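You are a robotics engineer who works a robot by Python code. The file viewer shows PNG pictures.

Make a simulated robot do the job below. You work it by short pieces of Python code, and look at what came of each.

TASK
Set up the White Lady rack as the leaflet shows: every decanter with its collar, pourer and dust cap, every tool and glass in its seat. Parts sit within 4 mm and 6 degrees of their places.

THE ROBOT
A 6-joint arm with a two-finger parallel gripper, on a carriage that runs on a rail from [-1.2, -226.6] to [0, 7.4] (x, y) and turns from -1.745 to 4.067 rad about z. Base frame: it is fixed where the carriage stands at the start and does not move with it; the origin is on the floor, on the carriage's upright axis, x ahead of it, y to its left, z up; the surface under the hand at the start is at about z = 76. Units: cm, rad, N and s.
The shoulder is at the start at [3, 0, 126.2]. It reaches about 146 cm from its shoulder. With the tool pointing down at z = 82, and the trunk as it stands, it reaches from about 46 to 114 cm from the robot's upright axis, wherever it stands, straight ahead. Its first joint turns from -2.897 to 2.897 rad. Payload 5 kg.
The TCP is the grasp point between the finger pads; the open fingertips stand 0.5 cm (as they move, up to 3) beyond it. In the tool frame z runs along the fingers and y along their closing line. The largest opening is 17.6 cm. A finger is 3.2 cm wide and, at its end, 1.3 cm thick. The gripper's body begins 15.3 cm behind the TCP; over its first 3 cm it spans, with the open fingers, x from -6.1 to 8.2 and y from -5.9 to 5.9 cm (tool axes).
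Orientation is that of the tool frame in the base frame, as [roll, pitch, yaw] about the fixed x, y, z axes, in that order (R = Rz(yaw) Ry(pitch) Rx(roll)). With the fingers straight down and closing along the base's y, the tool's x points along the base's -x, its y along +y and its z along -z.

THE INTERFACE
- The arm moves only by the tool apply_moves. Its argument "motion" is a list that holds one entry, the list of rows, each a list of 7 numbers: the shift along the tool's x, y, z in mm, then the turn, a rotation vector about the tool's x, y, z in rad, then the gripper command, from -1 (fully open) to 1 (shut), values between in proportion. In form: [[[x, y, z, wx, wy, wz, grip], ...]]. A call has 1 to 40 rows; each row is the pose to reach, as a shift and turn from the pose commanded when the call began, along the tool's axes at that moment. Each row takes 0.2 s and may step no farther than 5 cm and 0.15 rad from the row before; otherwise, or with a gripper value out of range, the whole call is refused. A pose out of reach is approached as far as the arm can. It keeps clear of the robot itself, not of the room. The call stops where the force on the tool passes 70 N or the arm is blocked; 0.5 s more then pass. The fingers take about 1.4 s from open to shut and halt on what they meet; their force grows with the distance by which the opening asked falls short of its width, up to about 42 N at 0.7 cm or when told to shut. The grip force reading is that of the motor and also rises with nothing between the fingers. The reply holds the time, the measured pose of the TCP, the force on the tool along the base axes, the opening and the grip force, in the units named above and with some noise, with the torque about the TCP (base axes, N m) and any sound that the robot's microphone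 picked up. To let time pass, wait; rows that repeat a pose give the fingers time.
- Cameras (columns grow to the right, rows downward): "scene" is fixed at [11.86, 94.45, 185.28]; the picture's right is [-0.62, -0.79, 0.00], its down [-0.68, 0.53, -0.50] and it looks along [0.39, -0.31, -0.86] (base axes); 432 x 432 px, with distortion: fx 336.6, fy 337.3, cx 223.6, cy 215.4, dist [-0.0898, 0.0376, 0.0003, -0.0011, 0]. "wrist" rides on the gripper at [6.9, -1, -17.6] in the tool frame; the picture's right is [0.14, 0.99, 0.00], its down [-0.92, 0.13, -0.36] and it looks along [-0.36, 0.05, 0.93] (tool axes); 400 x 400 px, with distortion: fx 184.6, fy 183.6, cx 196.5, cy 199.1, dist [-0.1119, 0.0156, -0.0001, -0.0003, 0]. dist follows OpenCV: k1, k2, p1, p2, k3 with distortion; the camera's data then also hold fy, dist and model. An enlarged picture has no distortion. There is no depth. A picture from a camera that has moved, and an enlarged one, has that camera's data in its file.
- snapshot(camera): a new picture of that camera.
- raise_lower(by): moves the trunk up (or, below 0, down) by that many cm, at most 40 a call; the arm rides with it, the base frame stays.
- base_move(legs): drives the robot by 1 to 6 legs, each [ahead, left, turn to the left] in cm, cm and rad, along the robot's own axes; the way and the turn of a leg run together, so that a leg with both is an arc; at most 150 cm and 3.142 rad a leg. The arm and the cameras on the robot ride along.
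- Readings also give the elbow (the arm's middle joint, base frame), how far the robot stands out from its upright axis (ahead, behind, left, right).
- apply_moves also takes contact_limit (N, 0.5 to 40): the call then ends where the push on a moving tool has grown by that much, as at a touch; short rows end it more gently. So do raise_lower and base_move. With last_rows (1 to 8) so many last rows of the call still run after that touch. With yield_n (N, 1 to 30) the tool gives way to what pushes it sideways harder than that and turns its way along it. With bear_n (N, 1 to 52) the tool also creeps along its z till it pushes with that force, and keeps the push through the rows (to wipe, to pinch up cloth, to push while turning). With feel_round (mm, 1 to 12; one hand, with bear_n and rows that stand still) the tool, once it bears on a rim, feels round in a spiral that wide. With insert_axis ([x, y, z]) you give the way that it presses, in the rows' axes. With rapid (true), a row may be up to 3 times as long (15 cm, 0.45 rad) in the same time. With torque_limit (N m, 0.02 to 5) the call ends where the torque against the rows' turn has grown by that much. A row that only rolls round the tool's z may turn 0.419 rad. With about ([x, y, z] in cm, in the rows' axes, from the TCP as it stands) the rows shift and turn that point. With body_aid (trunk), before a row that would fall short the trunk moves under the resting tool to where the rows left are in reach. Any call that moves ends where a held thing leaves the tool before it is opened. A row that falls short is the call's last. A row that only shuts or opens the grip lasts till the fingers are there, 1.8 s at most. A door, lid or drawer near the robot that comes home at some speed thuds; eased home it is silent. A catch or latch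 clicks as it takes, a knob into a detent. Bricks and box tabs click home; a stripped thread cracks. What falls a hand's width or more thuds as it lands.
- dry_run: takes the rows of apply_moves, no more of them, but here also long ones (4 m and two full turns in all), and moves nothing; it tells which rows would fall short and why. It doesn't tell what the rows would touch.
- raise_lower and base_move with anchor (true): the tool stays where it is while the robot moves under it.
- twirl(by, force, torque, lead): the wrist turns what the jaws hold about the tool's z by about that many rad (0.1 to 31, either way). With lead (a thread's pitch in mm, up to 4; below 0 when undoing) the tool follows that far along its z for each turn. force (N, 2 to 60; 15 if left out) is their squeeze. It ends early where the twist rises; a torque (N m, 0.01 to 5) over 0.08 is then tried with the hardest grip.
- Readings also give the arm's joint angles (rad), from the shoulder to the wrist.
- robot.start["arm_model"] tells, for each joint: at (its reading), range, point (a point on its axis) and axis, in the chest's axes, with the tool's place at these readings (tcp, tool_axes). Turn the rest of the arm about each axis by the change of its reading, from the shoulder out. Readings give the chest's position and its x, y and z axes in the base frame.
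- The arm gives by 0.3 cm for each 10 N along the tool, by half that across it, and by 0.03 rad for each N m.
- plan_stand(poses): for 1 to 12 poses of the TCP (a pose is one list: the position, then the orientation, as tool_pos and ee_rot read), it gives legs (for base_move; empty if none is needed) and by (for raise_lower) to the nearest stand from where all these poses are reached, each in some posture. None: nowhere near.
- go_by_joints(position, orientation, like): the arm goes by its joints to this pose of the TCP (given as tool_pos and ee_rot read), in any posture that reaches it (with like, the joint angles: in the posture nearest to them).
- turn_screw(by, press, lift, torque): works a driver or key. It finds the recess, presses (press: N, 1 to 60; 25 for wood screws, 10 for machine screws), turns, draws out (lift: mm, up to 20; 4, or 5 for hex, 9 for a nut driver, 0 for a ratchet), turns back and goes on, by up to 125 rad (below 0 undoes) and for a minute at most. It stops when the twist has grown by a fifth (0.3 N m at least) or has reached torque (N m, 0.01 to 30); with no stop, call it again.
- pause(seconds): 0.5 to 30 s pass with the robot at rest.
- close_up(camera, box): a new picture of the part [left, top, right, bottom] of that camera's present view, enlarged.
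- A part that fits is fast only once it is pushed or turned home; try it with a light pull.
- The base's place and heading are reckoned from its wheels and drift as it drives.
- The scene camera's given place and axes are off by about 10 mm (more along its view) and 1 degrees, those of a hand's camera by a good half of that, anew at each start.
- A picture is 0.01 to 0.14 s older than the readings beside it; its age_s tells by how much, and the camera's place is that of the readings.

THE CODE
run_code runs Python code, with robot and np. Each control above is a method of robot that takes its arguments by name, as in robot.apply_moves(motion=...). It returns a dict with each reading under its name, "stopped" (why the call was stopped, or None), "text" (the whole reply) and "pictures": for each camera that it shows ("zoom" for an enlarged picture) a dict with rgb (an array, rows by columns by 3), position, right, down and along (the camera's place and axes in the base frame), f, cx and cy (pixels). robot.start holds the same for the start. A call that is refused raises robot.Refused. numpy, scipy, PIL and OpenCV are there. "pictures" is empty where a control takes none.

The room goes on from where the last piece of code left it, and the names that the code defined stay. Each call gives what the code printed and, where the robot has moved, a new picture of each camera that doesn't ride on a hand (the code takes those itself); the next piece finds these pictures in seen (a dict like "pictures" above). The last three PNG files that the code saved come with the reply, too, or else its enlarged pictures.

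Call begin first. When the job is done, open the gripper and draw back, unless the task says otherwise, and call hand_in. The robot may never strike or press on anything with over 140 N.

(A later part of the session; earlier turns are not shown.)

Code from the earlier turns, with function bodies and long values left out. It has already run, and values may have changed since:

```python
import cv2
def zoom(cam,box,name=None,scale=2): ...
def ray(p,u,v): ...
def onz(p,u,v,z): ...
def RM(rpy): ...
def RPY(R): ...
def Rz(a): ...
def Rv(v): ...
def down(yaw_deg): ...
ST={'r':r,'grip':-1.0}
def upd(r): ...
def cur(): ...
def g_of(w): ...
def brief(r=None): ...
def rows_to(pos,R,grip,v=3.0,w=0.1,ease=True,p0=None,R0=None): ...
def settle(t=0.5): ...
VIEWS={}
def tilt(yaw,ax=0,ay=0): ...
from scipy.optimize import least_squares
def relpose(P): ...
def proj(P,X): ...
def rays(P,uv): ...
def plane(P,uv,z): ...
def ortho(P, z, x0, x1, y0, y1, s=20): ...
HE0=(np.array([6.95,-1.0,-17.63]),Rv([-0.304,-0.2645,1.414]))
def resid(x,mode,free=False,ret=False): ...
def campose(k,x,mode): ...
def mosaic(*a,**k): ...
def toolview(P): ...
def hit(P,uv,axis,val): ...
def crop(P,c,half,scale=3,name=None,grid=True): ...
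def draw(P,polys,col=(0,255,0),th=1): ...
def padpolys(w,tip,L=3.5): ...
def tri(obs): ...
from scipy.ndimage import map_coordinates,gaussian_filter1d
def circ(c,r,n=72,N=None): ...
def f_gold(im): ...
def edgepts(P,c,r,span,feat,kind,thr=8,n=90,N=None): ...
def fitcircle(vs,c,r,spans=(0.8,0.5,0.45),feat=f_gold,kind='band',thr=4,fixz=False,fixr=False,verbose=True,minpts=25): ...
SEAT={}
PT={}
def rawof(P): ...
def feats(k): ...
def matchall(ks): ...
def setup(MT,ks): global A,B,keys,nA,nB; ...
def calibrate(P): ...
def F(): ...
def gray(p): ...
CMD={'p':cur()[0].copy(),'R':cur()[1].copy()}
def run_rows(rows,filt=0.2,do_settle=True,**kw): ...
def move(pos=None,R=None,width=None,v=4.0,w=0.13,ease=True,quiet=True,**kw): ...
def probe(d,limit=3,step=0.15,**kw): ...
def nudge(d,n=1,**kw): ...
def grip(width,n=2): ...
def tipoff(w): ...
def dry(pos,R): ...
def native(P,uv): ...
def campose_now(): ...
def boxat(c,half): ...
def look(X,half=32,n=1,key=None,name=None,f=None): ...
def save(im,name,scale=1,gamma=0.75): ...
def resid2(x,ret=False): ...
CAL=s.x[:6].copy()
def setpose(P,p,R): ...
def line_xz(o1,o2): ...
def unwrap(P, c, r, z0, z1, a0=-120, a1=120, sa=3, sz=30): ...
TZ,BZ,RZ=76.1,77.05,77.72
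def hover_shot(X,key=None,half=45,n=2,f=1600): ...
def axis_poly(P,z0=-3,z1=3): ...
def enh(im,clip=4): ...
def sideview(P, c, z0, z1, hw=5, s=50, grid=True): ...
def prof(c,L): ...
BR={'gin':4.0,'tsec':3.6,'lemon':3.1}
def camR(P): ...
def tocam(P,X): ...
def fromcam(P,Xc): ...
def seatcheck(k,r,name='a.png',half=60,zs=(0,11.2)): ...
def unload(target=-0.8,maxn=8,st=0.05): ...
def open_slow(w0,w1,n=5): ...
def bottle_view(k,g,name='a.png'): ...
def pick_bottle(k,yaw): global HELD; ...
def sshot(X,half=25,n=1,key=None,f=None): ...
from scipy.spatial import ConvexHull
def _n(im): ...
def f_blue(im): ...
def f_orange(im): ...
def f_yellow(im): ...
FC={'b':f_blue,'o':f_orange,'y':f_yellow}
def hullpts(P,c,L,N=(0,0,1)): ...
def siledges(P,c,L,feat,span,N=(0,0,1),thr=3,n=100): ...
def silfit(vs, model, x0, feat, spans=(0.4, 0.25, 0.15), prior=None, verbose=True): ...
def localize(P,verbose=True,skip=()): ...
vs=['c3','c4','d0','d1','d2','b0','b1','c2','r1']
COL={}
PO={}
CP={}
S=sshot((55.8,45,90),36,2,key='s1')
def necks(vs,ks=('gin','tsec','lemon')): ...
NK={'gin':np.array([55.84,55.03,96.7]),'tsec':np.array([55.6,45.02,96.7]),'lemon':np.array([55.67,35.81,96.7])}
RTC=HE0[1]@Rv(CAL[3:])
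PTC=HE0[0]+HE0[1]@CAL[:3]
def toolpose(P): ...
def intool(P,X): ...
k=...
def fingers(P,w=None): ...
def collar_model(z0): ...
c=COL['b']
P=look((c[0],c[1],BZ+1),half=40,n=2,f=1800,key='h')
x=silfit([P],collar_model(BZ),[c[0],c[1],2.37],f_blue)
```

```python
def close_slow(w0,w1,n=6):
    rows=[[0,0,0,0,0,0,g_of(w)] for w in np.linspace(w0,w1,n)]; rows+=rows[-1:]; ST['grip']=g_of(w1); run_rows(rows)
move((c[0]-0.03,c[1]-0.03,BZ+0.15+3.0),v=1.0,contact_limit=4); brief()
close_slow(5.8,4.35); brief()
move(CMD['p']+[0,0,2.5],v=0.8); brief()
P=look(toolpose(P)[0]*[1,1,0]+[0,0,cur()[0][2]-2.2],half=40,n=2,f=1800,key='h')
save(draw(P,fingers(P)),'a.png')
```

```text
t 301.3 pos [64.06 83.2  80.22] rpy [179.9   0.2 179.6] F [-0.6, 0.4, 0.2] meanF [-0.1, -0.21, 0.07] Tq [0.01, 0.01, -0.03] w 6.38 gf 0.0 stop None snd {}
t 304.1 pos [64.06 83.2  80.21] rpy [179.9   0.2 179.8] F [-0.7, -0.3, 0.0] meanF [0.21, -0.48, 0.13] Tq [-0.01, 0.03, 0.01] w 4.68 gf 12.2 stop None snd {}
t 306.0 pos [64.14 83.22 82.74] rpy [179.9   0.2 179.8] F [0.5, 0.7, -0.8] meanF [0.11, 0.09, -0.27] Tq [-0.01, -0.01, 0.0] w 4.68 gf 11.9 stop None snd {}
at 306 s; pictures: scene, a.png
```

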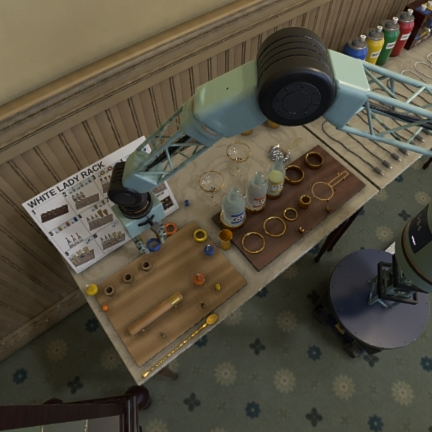

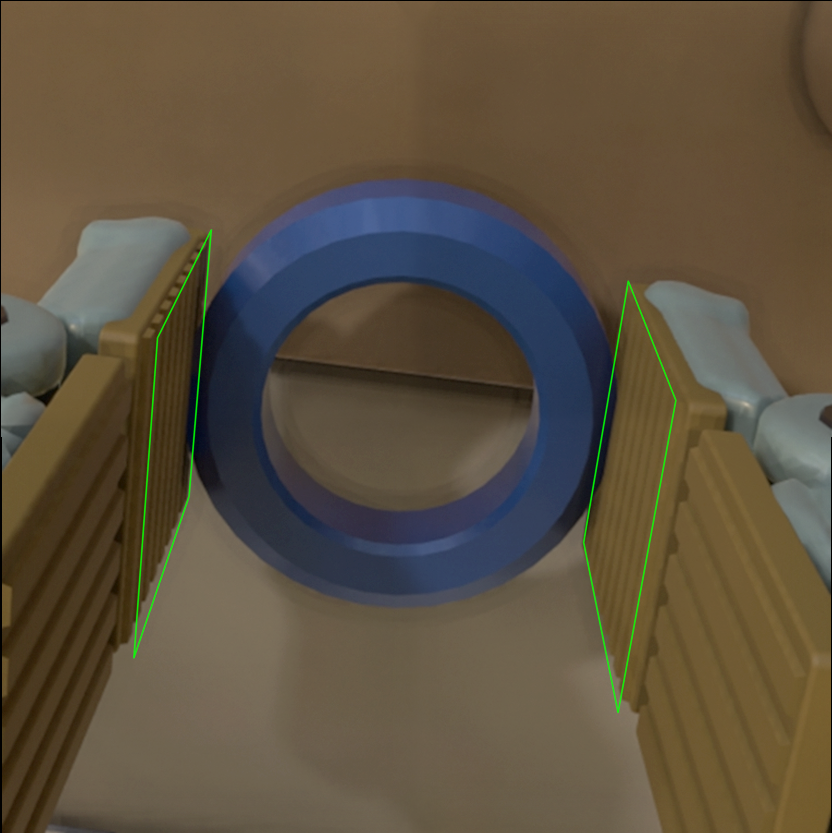

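```python
def fit_held_collar(P,col,zb):
    p,R=toolpose(P); N=-R[:,2]
    m=lambda x:(p+R@np.array([x[0],x[1],zb]),[(0.1,x[2]),(0.95,x[2])],N)
    x=silfit([P],m,[0,0,2.4],FC[col]); return np.array([x[0],x[1],zb])
HO=fit_held_collar(P,'b',3.16)
def goto_held(X,R,**kw): return move(np.array(X)-R@HO,R,**kw)
move(CMD['p']*[1,1,0]+[0,0,104],v=3)
k='gin'
goto_held(NK[k]+[0,0,4],down(0)); goto_held(NK[k]+[0,0,0.6],down(0),v=1.0,contact_limit=3); brief()
def neckcheck(k,polys,half=50,name='a.png'):
    P=look(NK[k]-[0,0,1],half=half,n=2,f=1500,key='h')
    Pl=look((46,46,79),half=75,n=2,f=900); p0,R0=Pl['position'].copy(),camR(Pl); localize(Pl)
    setpose(P,Pl['position'],camR(Pl)); p,R=toolpose(P); h=p+R@HO
    print('held',h,'corr',NK[k][:2]-h[:2])
    Q=dict(P); Q['rgb']=enh(P['rgb'],3); Q=draw(Q,[circ(h-R[:,2]*z,r,N=R[:,2]) for z,r in polys]); 
    Q=draw(Q,[circ(NK[k]-[0,0,.2],1.4),circ(NK[k],0.93),circ(NK[k]-[0,0,7.7],BR[k])],(255,0,0)); save(Q,name,gamma=1)
    return P,NK[k][:2]-h[:2]
P,cc=neckcheck(k,[(0.1,2.4),(0.95,2.4),(0,1.5)])
S=sshot(NK[k],14); save(S,'b.png',2)
```

```text
[ 0.03 -0.02  2.39] res 0.011 [100]
STOPPED: stopped in row 10: the held thing left the tool; the commanded pose is now the measured one
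SOUND ['heard: thud']
t 308.9 pos [ 63.92  83.27 101.17] rpy [179.6   0.3 179.9] F [0.4, 0.1, 0.0] meanF [0.07, -0.01, 0.28] Tq [0.0, 0.01, 0.01] w 4.27 gf 0.0 stop None snd {}
Traceback (most recent call last):
  File "code46", line 7, in <module>
    move(CMD['p']*[1,1,0]+[0,0,104],v=3)
    ~~~~^^^^^^^^^^^^^^^^^^^^^^^^^^^^^^^^
  File "code23", line 39, in move
    if 'contact_limit' not in kw: brief(); raise RuntimeError('stopped: '+r['stopped'])
                                           ^^^^^^^^^^^^^^^^^^^^^^^^^^^^^^^^^^^^^^^^^^^^
RuntimeError: stopped: stopped in row 10: the held thing left the tool; the commanded pose is now the measured one
at 309 s; pictures: scene
```

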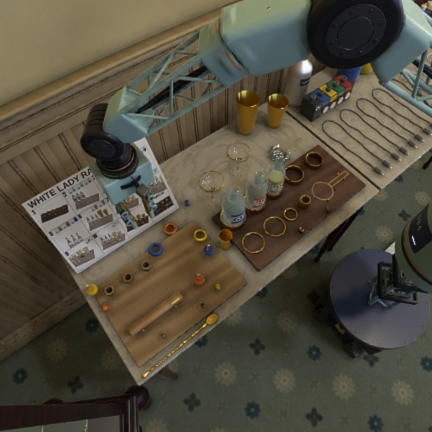

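```python
print(ST['mv']['text'])
P=look((62,82,78),half=75,n=2,f=1000,key='h'); save(P,'a.png')
S=sshot((62,82,78),30); save(S,'b.png',2)
```

```text
t: 308.3
tool_pos: [63.88, 83.25, 101.18]
ee_rot: [3.138, 0.006, 3.139]
wrist_force: [-0.5, -0.4, 0.7]
wrist_torque: [0.06, -0.05, -0.01]
grip_width: 4.27
grip_force: 0.0
joint angles: [-0.178, 0.97, 0.0, 1.246, -0.003, 0.918, 0.883]
elbow: [37.99, 52.38, 159.28]
joints allow a turn about the tool's z of: [2.094, -3.84]
trunk travel left (down, up): [-22.9, 12.1]
robot x, y, heading: [-0.09, 7.06, 0.699]
stands out: [104.8, 176.8, 39.4, 204.0]
chest position: [0.02, 6.99, 126.23]
chest axes: [[0.764, 0.6452, 0.0007], [-0.6452, 0.764, 0.0], [-0.0005, -0.0005, 1.0]]
heard: thud
stopped in row 10: the held thing left the tool; the commanded pose is now the measured one
at 309 s; pictures: a.png, b.png
```

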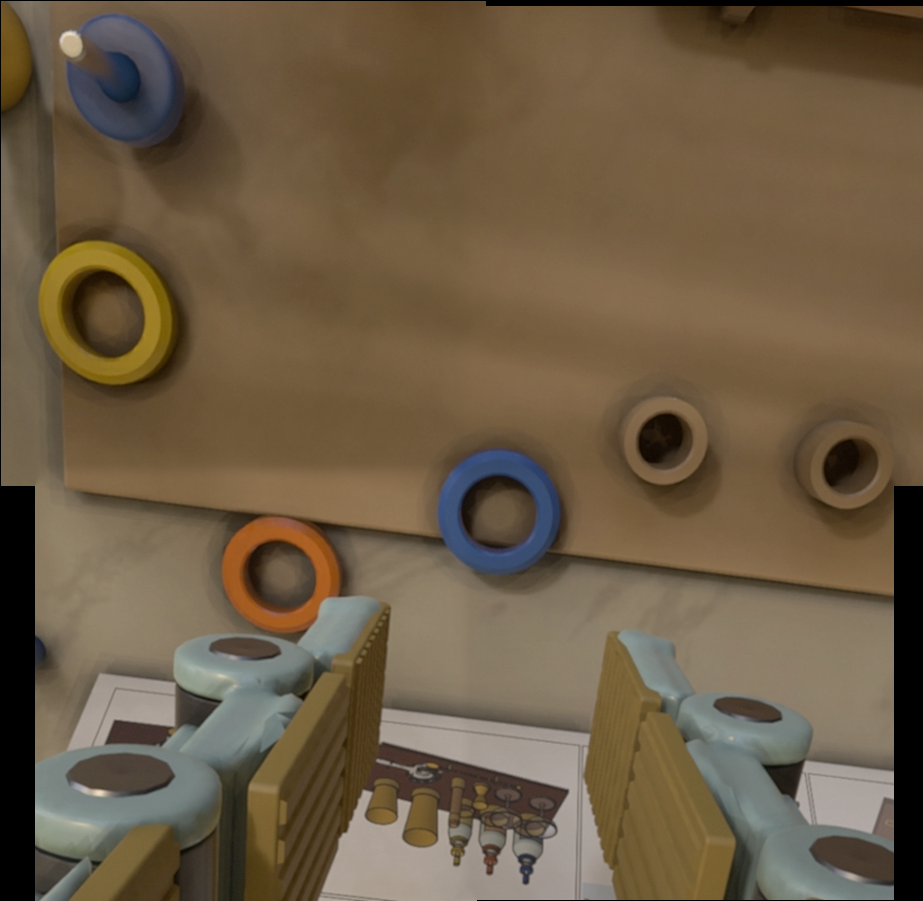

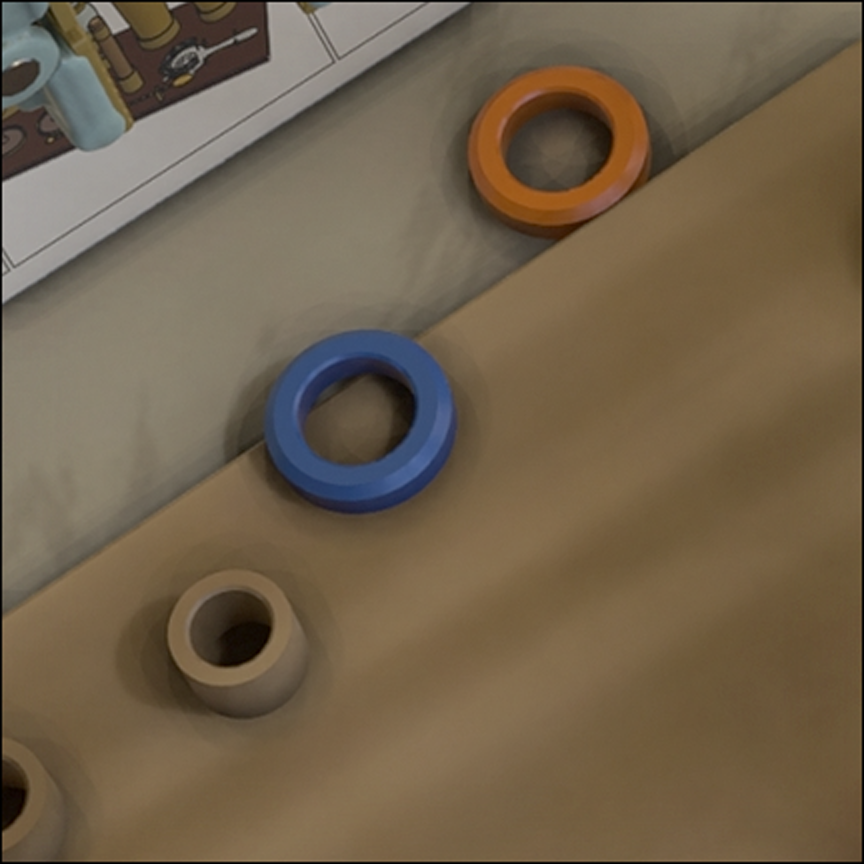

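```python
x=silfit([P],collar_model(BZ),[*plane(P,[(499,511)],BZ+.8)[0][:2],2.4],f_blue); c=x
move((c[0],c[1],84),down(0),width=6.4,v=3)
P=look((c[0],c[1],BZ+1),half=40,n=2,f=1800,key='h')
x=silfit([P],collar_model(BZ),[c[0],c[1],2.4],f_blue); e=np.r_[x[:2]-toolpose(P)[0][:2],0]; print(e)
move((CMD['p']+e)*[1,1,0]+[0,0,80.6],v=1.0,contact_limit=4)
grip(5.3)
r=probe((0,0,-1),1.5,0.06); brief()
BOX=(165,175,225,235)
def handshot(box=BOX):
    return mosaic(box=box,n=1)
Q0=handshot()
close_slow(5.0,3.6); brief()
Q1=handshot()
nudge((0,0,0.6),3); brief(); Q2=handshot()
settle(4); brief(); Q3=handshot()
save(np.vstack([np.hstack([Q0['rgb'][:398,:398],Q1['rgb'][:398,:398]]),np.hstack([Q2['rgb'][:398,:398],Q3['rgb'][:398,:398]])]),'a.png',1.5)
for Q in(Q0,Q1,Q2,Q3): fit_held_collar(Q,'b',3.0)
```

```text
[63.47 83.31  2.4 ] res 0.014 [100]
[63.58 83.25  2.4 ] res 0.006 [100]
[ 0.11 -0.03  0.  ]
t 319.0 pos [63.57 83.25 80.01] rpy [179.7   0.4 179.9] F [1.1, 0.3, -0.6] meanF [-0.09, 0.25, -0.08] Tq [-0.01, -0.01, 0.04] w 5.27 gf 0.2 stop None snd {}
t 321.3 pos [63.56 83.24 80.02] rpy [179.7   0.4 179.9] F [-0.5, -0.5, -0.4] meanF [0.18, 0.24, 0.06] Tq [0.02, 0.02, -0.01] w 4.76 gf 40.4 stop None snd {}
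t 322.8 pos [63.58 83.36 80.63] rpy [179.7   0.4 179.9] F [0.7, 0.4, -1.0] meanF [0.17, -0.07, -0.13] Tq [0.0, 0.01, 0.03] w 4.76 gf 40.2 stop None snd {}
t 326.8 pos [63.58 83.36 80.63] rpy [179.7   0.4 179.9] F [0.0, 0.5, -0.4] meanF [-0.04, -0.07, -0.21] Tq [0.0, 0.0, -0.02] w 4.76 gf 40.3 stop None snd {}
[ 0.01 -0.04  2.4 ] res 0.007 [76]
[-0.03 -0.02  2.37] res 0.011 [77]
[-0.04 -0.02  2.36] res 0.014 [77]
[-0.04 -0.03  2.36] res 0.01 [77]
at 327 s; pictures: scene, a.png
```

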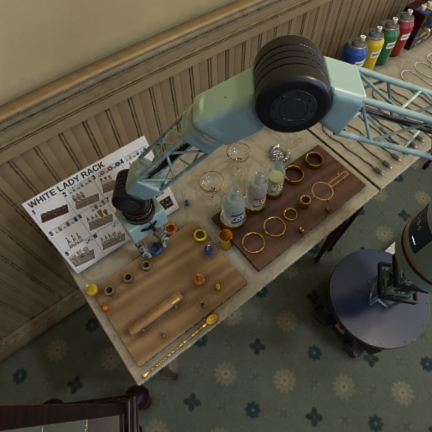

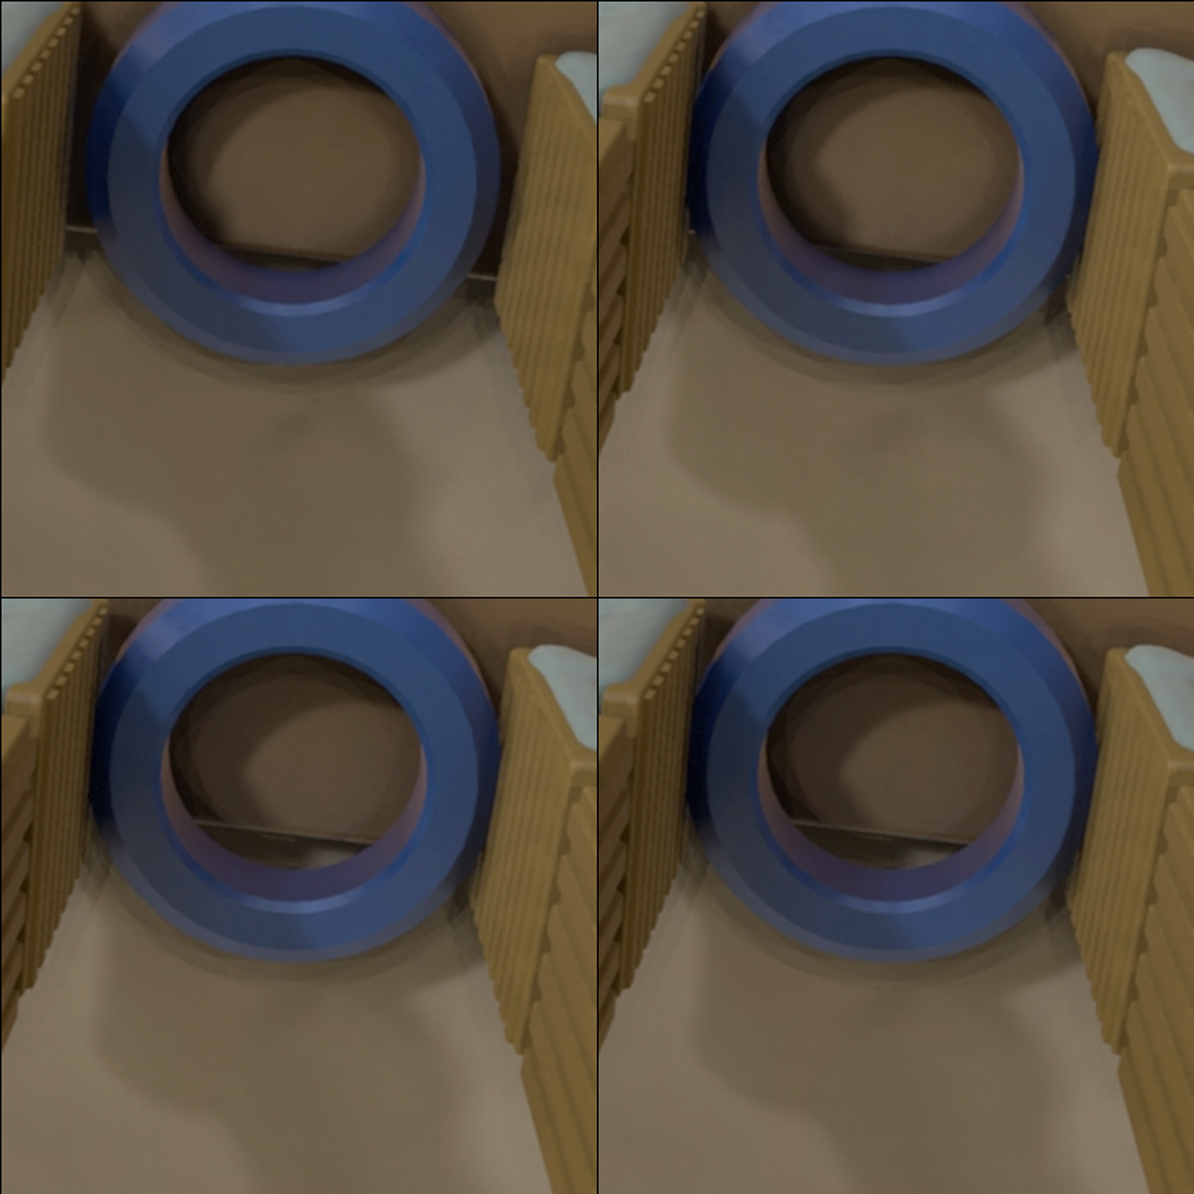

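```python
def shift(Qa,Qb,mask=None):
    a=f_blue(Qa['rgb'])[:398,:398] if mask is None else mask(Qa['rgb'])[:398,:398]; b=f_blue(Qb['rgb'])[:398,:398] if mask is None else mask(Qb['rgb'])[:398,:398]
    wm=np.eye(2,3,dtype=np.float32)
    _,wm=cv2.findTransformECC(np.clip(a,0,None),np.clip(b,0,None),wm,cv2.MOTION_AFFINE,(3,100,1e-6),None,5)
    return wm[:,:2].ravel(),wm@[200,150,1]-[200,150]
p=CMD['p'].copy()
move(p+[0,0,2],v=1.5); move(p+[-8,-3,2],v=3); move(p+[-8,-3,5],v=2);move(p+[-8,-3,1],v=2); brief()
Q4=handshot()
with np.printoptions(precision=4): print(shift(Q2,Q3),shift(Q2,Q4))
save(np.hstack([Q2['rgb'][:398,:398],Q4['rgb'][:398,:398]]),'a.png',1.5)
```

```text
t 333.4 pos [55.41 80.26 81.46] rpy [179.9   0.3 179.9] F [1.0, -0.1, -0.3] meanF [0.02, -0.17, 0.17] Tq [0.0, 0.02, 0.03] w 4.76 gf 40.6 stop None snd {}
(array([ 0.9997,  0.0008, -0.001 ,  1.0001], dtype=float32), array([0.0401, 0.0269])) (array([ 0.9831, -0.0799,  0.0761,  1.002 ], dtype=float32), array([-1.8871, -0.48  ]))
at 333 s; pictures: scene, a.png
```

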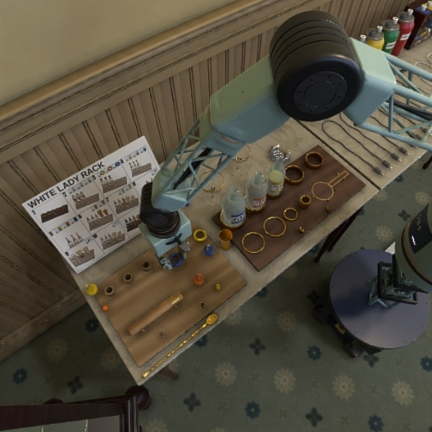

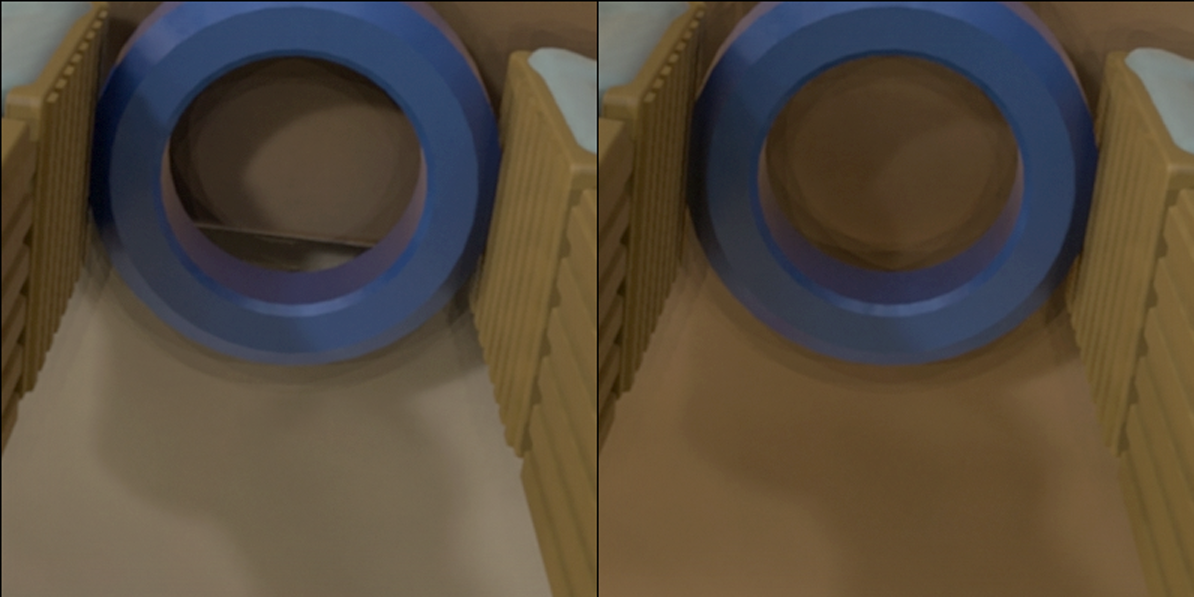

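```python
P=look(cur()[0]-[0,0,2.2],half=40,n=2,f=1800,key='h')
HO=fit_held_collar(P,'b',2.97)
def goto_held(X,R,**kw): return move(np.array(X)-R@HO,R,**kw)
def neckcheck(k,polys,half=50,name='a.png'):
    P=look(NK[k]-[0,0,1],half=half,n=2,f=1500,key='h')
    Pl=look((46,46,79),half=75,n=2,f=900); localize(Pl)
    setpose(P,Pl['position'],camR(Pl)); p,R=toolpose(P); h=p+R@HO
    print('held',h,'corr',NK[k][:2]-h[:2])
    Q=dict(P); Q['rgb']=enh(P['rgb'],3); Q=draw(Q,[circ(h-R[:,2]*z,r,N=R[:,2]) for z,r in polys]); 
    Q=draw(Q,[circ(NK[k]-[0,0,.2],1.4),circ(NK[k],0.93),circ(NK[k]-[0,0,7.7],BR[k])],(255,0,0)); save(Q,name,gamma=1)
    return P,NK[k][:2]-h[:2]
move(CMD['p']*[1,1,0]+[0,0,103],v=1.5); brief()
k='gin'
goto_held(NK[k]+[0,0,3],down(0),v=1.5); goto_held(NK[k]+[0,0,0.6],down(0),v=0.8,contact_limit=3); brief()
P,cc=neckcheck(k,[(0.1,2.4),(0.95,2.4),(0,1.5)])
S=sshot(NK[k],14); save(S,'b.png',2)
```

```text
[ 0.02 -0.02  2.39] res 0.008 [100]
t 338.6 pos [ 55.63  80.33 103.12] rpy [179.9   0.3 179.9] F [0.3, -0.3, 0.1] meanF [0.02, 0.0, -0.19] Tq [0.01, 0.0, 0.01] w 4.76 gf 40.3 stop None snd {}
t 346.8 pos [ 55.8   55.06 100.31] rpy [-180.     0.1  179.9] F [0.3, 1.1, -0.1] meanF [-0.01, 0.16, -0.02] Tq [0.01, 0.01, -0.02] w 4.76 gf 40.4 stop None snd {}
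localize [ 0.03 -0.01 -0.06] [-0.05 -0.34 -1.84] {'gin': 36, 'tsec': 53, 'lemon': 25, 'cp1': 90, 'cp2': 90, 'jig': 90, 'mud': 50}
held [55.79 55.04 97.26] corr [ 0.05 -0.01]
at 347 s; pictures: scene, a.png, b.png
```

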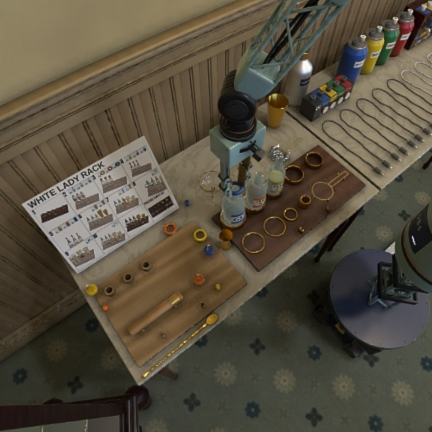

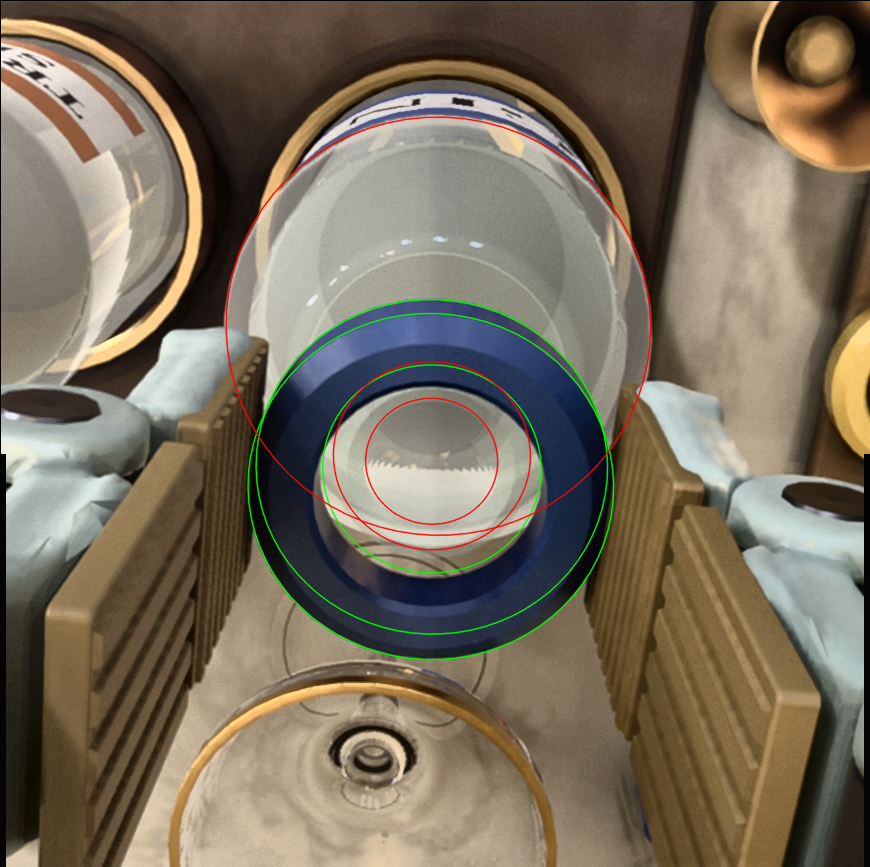

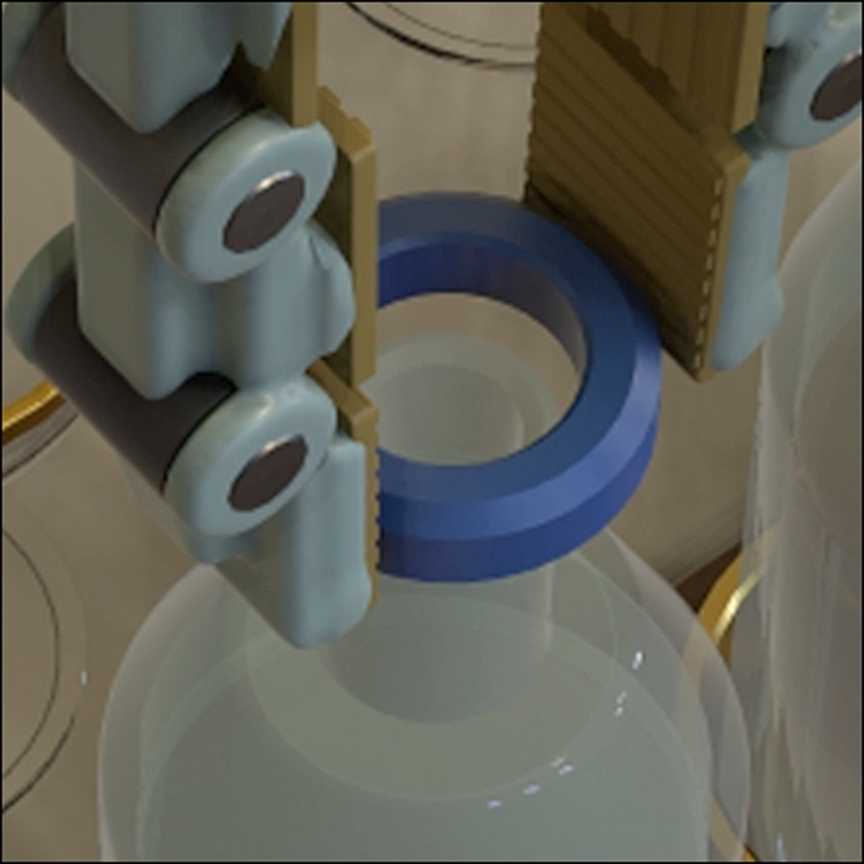

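```python
r=probe((0,0,-5.2),2.5,0.14); print(r['stopped']); brief()
S=sshot(NK[k]-[0,0,2],14); save(S,'b.png',2)
```

```text
stopped in row 35: the force on the tool changed by as much as was asked; the commanded pose now lies on the row's line, as far along as the tool got
t 354.9 pos [55.83 55.07 95.67] rpy [-180.     0.1  179.9] F [0.2, 0.4, -0.3] meanF [0.16, -0.17, -0.38] Tq [-0.03, -0.03, -0.03] w 4.76 gf 40.4 stop None snd {}
at 355 s; pictures: scene, b.png
```

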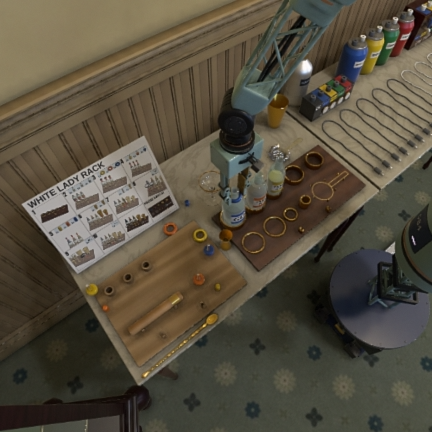

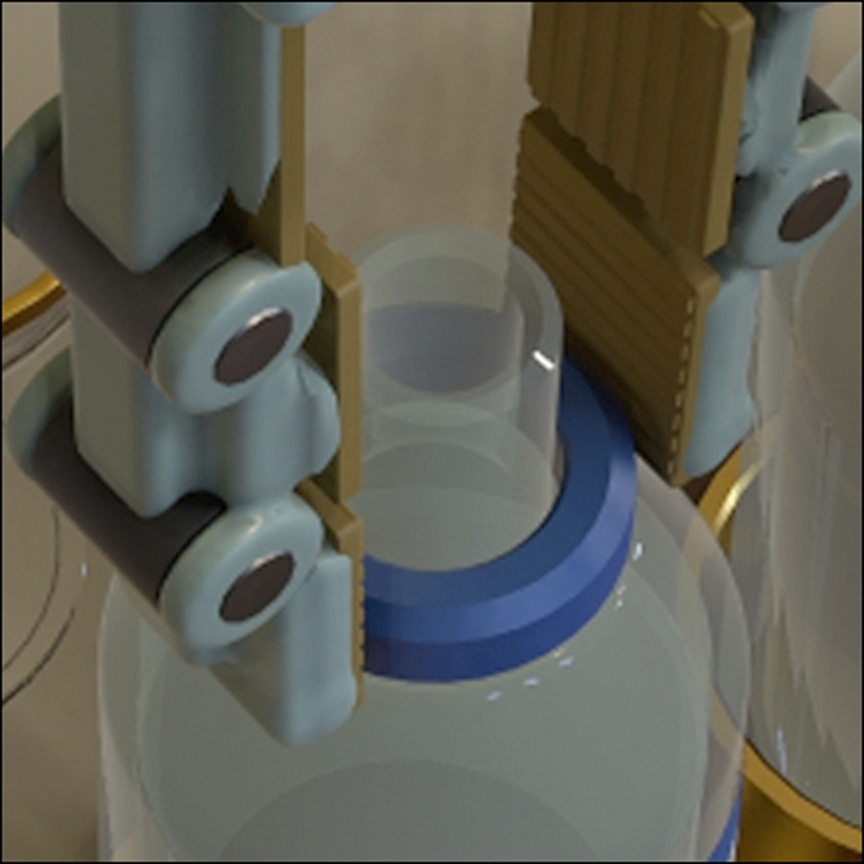

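```python
open_slow(4.6,6.4); move(CMD['p']+[0,0,8],v=2)
def pick_collar(col,z0,yaw=0):
    global HO
    c=COL[col]
    move((c[0],c[1],104),down(yaw),width=6.4); move((c[0],c[1],z0+7),v=3)
    P=look((c[0],c[1],z0+1),half=40,n=2,f=1800,key='h')
    x=silfit([P],collar_model(z0),[c[0],c[1],2.4],FC[col]); e=np.r_[x[:2]-toolpose(P)[0][:2],0]; print('corr',e)
    assert np.linalg.norm(e)<0.5 and abs(x[2]-2.4)<0.06
    move((CMD['p']+e)*[1,1,0]+[0,0,z0+3.55],v=1.0,contact_limit=4); assert not ST['stop']
    grip(5.5)
    r=probe((0,0,-1),1.5,0.06); brief(); assert ST['stop'] and abs(cur()[0][2]-z0-2.97)<0.2
    close_slow(5.1,3.6); brief()
    nudge((0,0,1.5),4); settle(1.5); brief()
    P=look(cur()[0]-[0,0,2.2],half=40,n=2,f=1800,key='h')
    HO=fit_held_collar(P,col,2.97); p,R=toolpose(P); h=p+R@HO
    save(draw(P,[circ(h-R[:,2]*z,r,N=R[:,2]) for z,r in[(0.1,2.4),(0.95,2.4),(1.2,1.6)]]),'a.png')
pick_collar('o',TZ)
```

```text
[67.21 74.79  2.37] res 0.024 [99]
corr [ 0.08 -0.02  0.  ]
t 372.4 pos [67.27 74.74 79.03] rpy [-180.     0.1  179.9] F [0.3, -0.1, 0.8] meanF [0.19, -0.1, 0.02] Tq [0.0, 0.0, -0.01] w 5.45 gf 0.0 stop None snd {}
t 374.9 pos [67.27 74.74 79.04] rpy [-180.     0.1  179.9] F [-0.4, 0.1, -1.2] meanF [-0.47, -0.07, 0.38] Tq [-0.02, 0.0, -0.01] w 4.75 gf 40.2 stop None snd {}
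t 378.2 pos [67.28 74.72 80.44] rpy [-180.     0.1  179.9] F [-0.2, -0.1, -0.3] meanF [0.1, 0.04, -0.19] Tq [0.05, 0.04, 0.0] w 4.75 gf 40.6 stop None snd {}
[ 0.03 -0.02  2.4 ] res 0.013 [94]
at 378 s; pictures: scene, a.png
```

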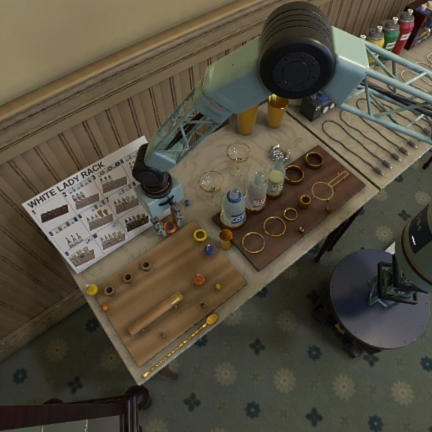

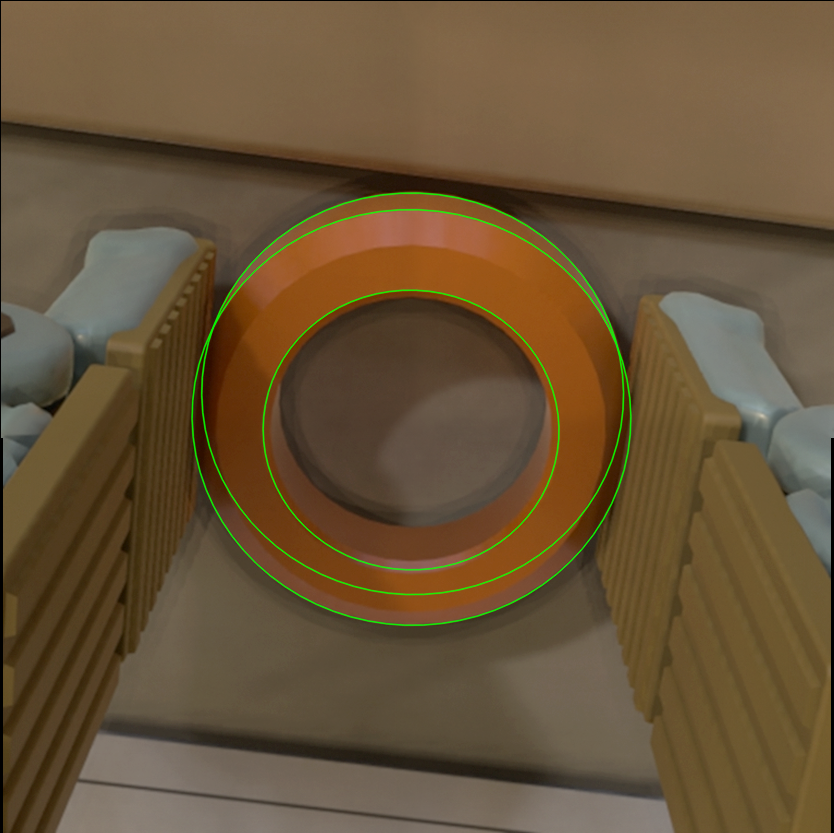

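```python
def carry_collar(k,via=None):
    move(CMD['p']*[1,1,0]+[0,0,103],v=1.5)
    goto_held(NK[k]+[0,0,3.3],down(0),v=1.5); goto_held(NK[k]+[0,0,0.6],down(0),v=0.8,contact_limit=3); brief()
    return neckcheck(k,[(0.1,2.4),(0.95,2.4),(0,1.5)])
k='tsec'; P,cc=carry_collar(k)
if np.linalg.norm(cc)>0.09:
    nudge((*cc,0)); P,cc=neckcheck(k,[(0.1,2.4),(0.95,2.4),(0,1.5)])
```

```text
t 393.1 pos [ 55.7   44.9  100.31] rpy [ 180.     0.1 -179.9] F [0.6, -0.1, 0.7] meanF [-0.11, -0.32, 0.22] Tq [0.02, 0.01, 0.01] w 4.75 gf 40.2 stop None snd {}
localize [ 0.01 -0.   -0.03] [ 1.79 -0.84  0.81] {'gin': 37, 'tsec': 41, 'lemon': 48, 'cp1': 85, 'cp2': 90, 'jig': 90, 'mud': 45}
held [55.67 44.92 97.33] corr [-0.07  0.1 ]
localize [ 0.04 -0.05 -0.03] [ 1.33 -1.41 -0.87] {'gin': 37, 'tsec': 42, 'lemon': 48, 'cp1': 85, 'cp2': 90, 'jig': 90, 'mud': 46}
held [55.58 45.04 97.31] corr [ 0.02 -0.02]
at 394 s; pictures: scene, a.png
```

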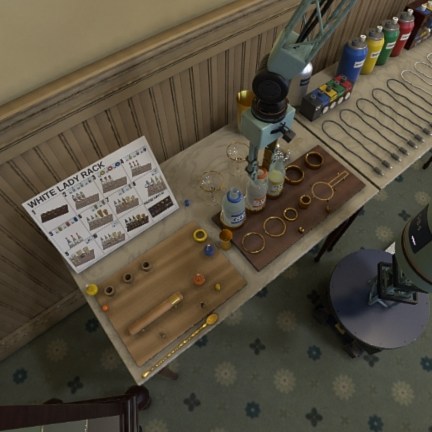

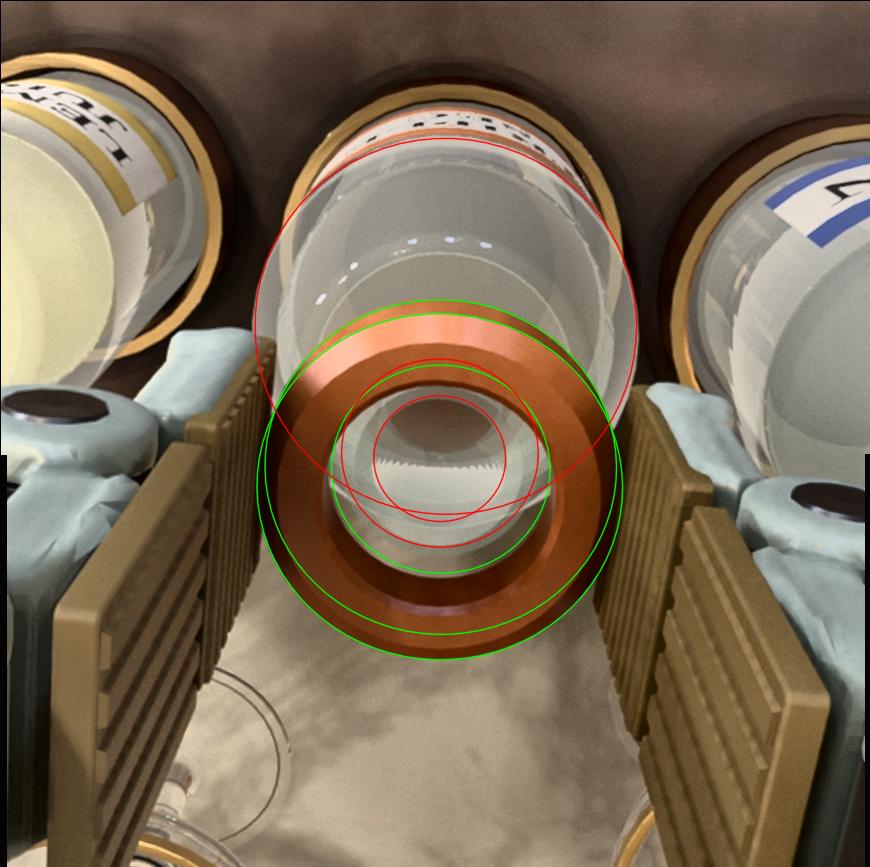

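```python
def lower_collar():
    r=probe((0,0,-5.2),2.5,0.14); brief()
    assert ST['stop'] and abs(cur()[0][2]-95.67)<0.25
    open_slow(4.6,6.2); move(CMD['p']+[0,0,8],v=2)
lower_collar()
pick_collar('y',BZ)
```

```text
t 402.2 pos [55.68 45.16 95.62] rpy [ 180.     0.1 -179.9] F [-0.3, -0.5, -0.1] meanF [-0.35, -0.03, 0.21] Tq [-0.01, -0.04, 0.0] w 4.75 gf 40.6 stop None snd {}
[58.09 68.33  2.42] res 0.01 [100]
corr [-0.04 -0.12  0.  ]
t 419.2 pos [58.07 68.17 79.93] rpy [-180.     0.1 -180. ] F [0.6, 1.0, -0.3] meanF [0.12, 0.52, 0.29] Tq [0.01, -0.02, -0.01] w 5.45 gf 0.1 stop None snd {}
t 421.6 pos [58.07 68.16 79.94] rpy [-180.     0.1 -180. ] F [0.9, 0.1, 0.3] meanF [0.43, 0.2, 0.08] Tq [0.0, 0.0, 0.03] w 4.76 gf 40.5 stop None snd {}
t 424.6 pos [57.99 68.21 81.48] rpy [-180.     0.1 -180. ] F [-0.4, 0.1, -0.7] meanF [0.08, -0.07, -0.02] Tq [0.0, -0.01, 0.02] w 4.76 gf 40.4 stop None snd {}
[-0.07 -0.03  2.42] res 0.011 [83]
at 425 s; pictures: scene, a.png
```

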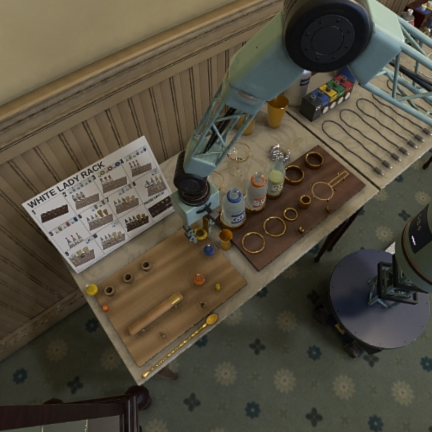

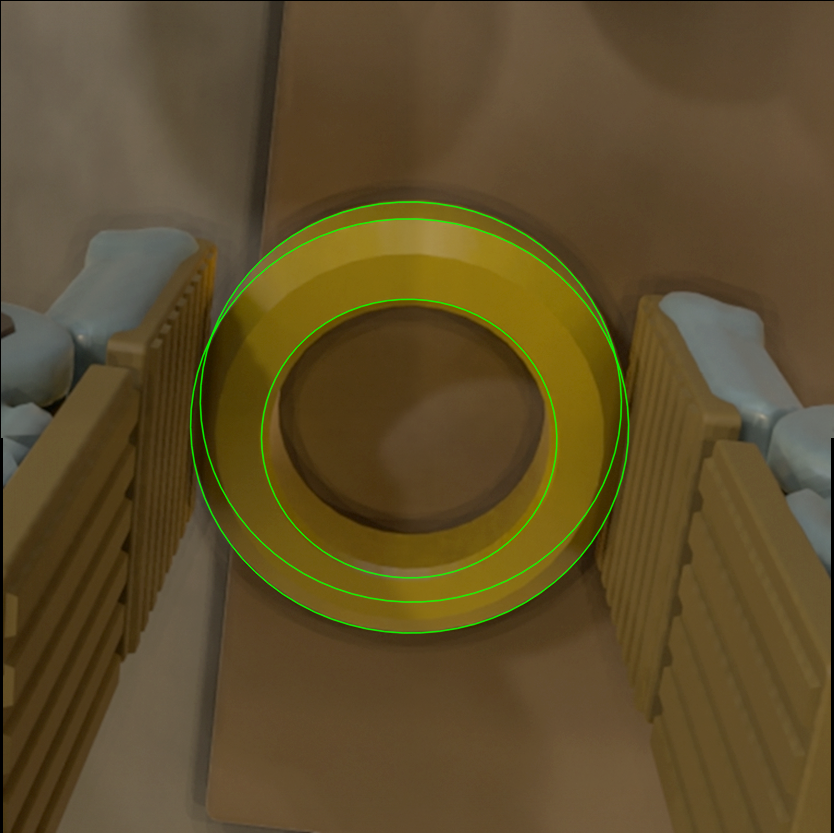

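```python
k='lemon'; P,cc=carry_collar(k)
if np.linalg.norm(cc)>0.09:
    nudge((*cc,0)); P,cc=neckcheck(k,[(0.1,2.4),(0.95,2.4),(0,1.5)])
```

```text
t 439.6 pos [ 55.64  35.87 100.33] rpy [ 179.7    0.  -179.9] F [-0.3, 0.5, -0.9] meanF [-0.1, -0.1, -0.35] Tq [-0.02, 0.0, 0.0] w 4.76 gf 40.3 stop None snd {}
localize [-0.03  0.01  0.02] [-0.49  1.2   0.05] {'tsec': 28, 'lemon': 32, 'cp1': 78, 'cp2': 86, 'jig': 90, 'mud': 52}
held [55.69 35.86 97.39] corr [-0.02 -0.05]
at 440 s; pictures: scene, a.png
```

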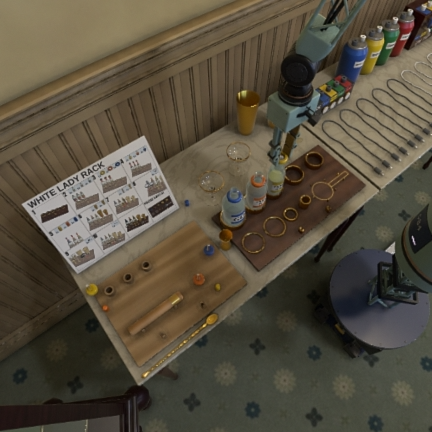

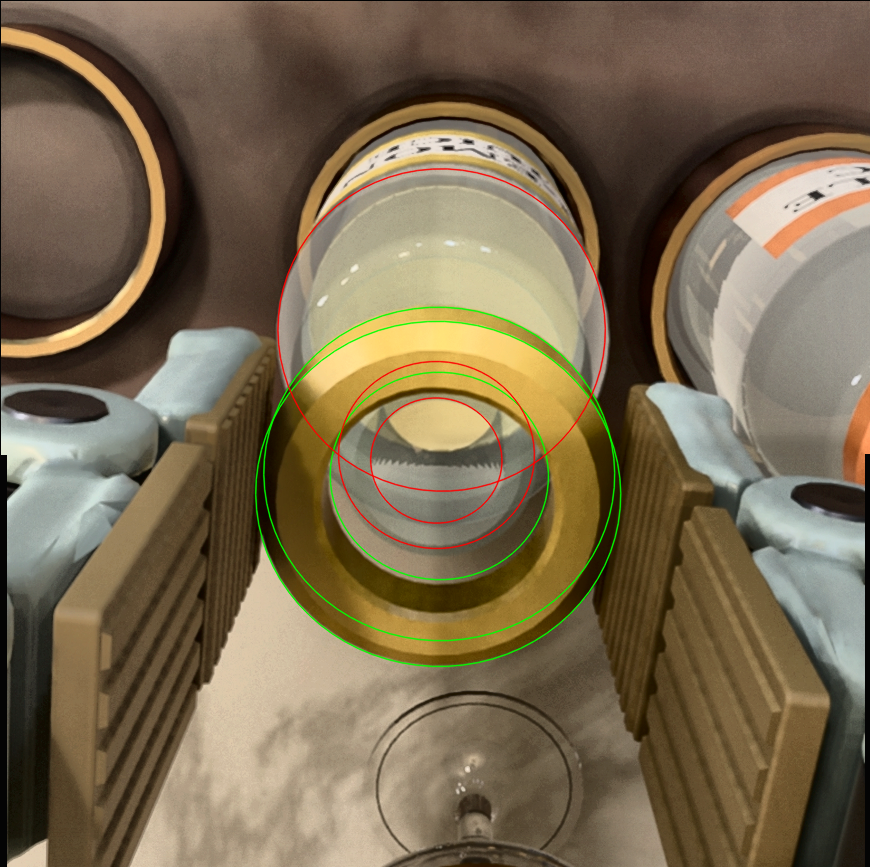

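```python
lower_collar()
move((50,70,106),down(0),width=12)
move((42,86,94),down(-75))
move((43,90,88),tilt(-80,0,-35)); brief(); print(CMD['R'][:,2])
P=look((48,74,81),half=60,n=3,f=1500,key='p0'); save(P,'a.png')
save(np.hstack([sideview(P,PO['o'],75,86,2.5,80),sideview(P,PO['b'],75,86,2.5,80),sideview(P,CP['y'],75,86,2.5,80)]),'b.png',gamma=1)
```

```text
t 447.8 pos [55.69 35.72 95.58] rpy [ 179.7    0.  -179.9] F [0.2, 0.7, -0.2] meanF [0.03, 0.36, 0.28] Tq [0.0, 0.04, 0.04] w 4.76 gf 41.4 stop None snd {}
t 462.4 pos [42.9  90.08 88.16] rpy [-179.9   35.   100. ] F [-0.5, 0.4, -0.3] meanF [-0.05, 0.17, -0.24] Tq [0.03, 0.03, 0.03] w 12.06 gf 0.0 stop None snd {}
[ 0.1  -0.56 -0.82]
at 462 s; pictures: scene, a.png, b.png
```

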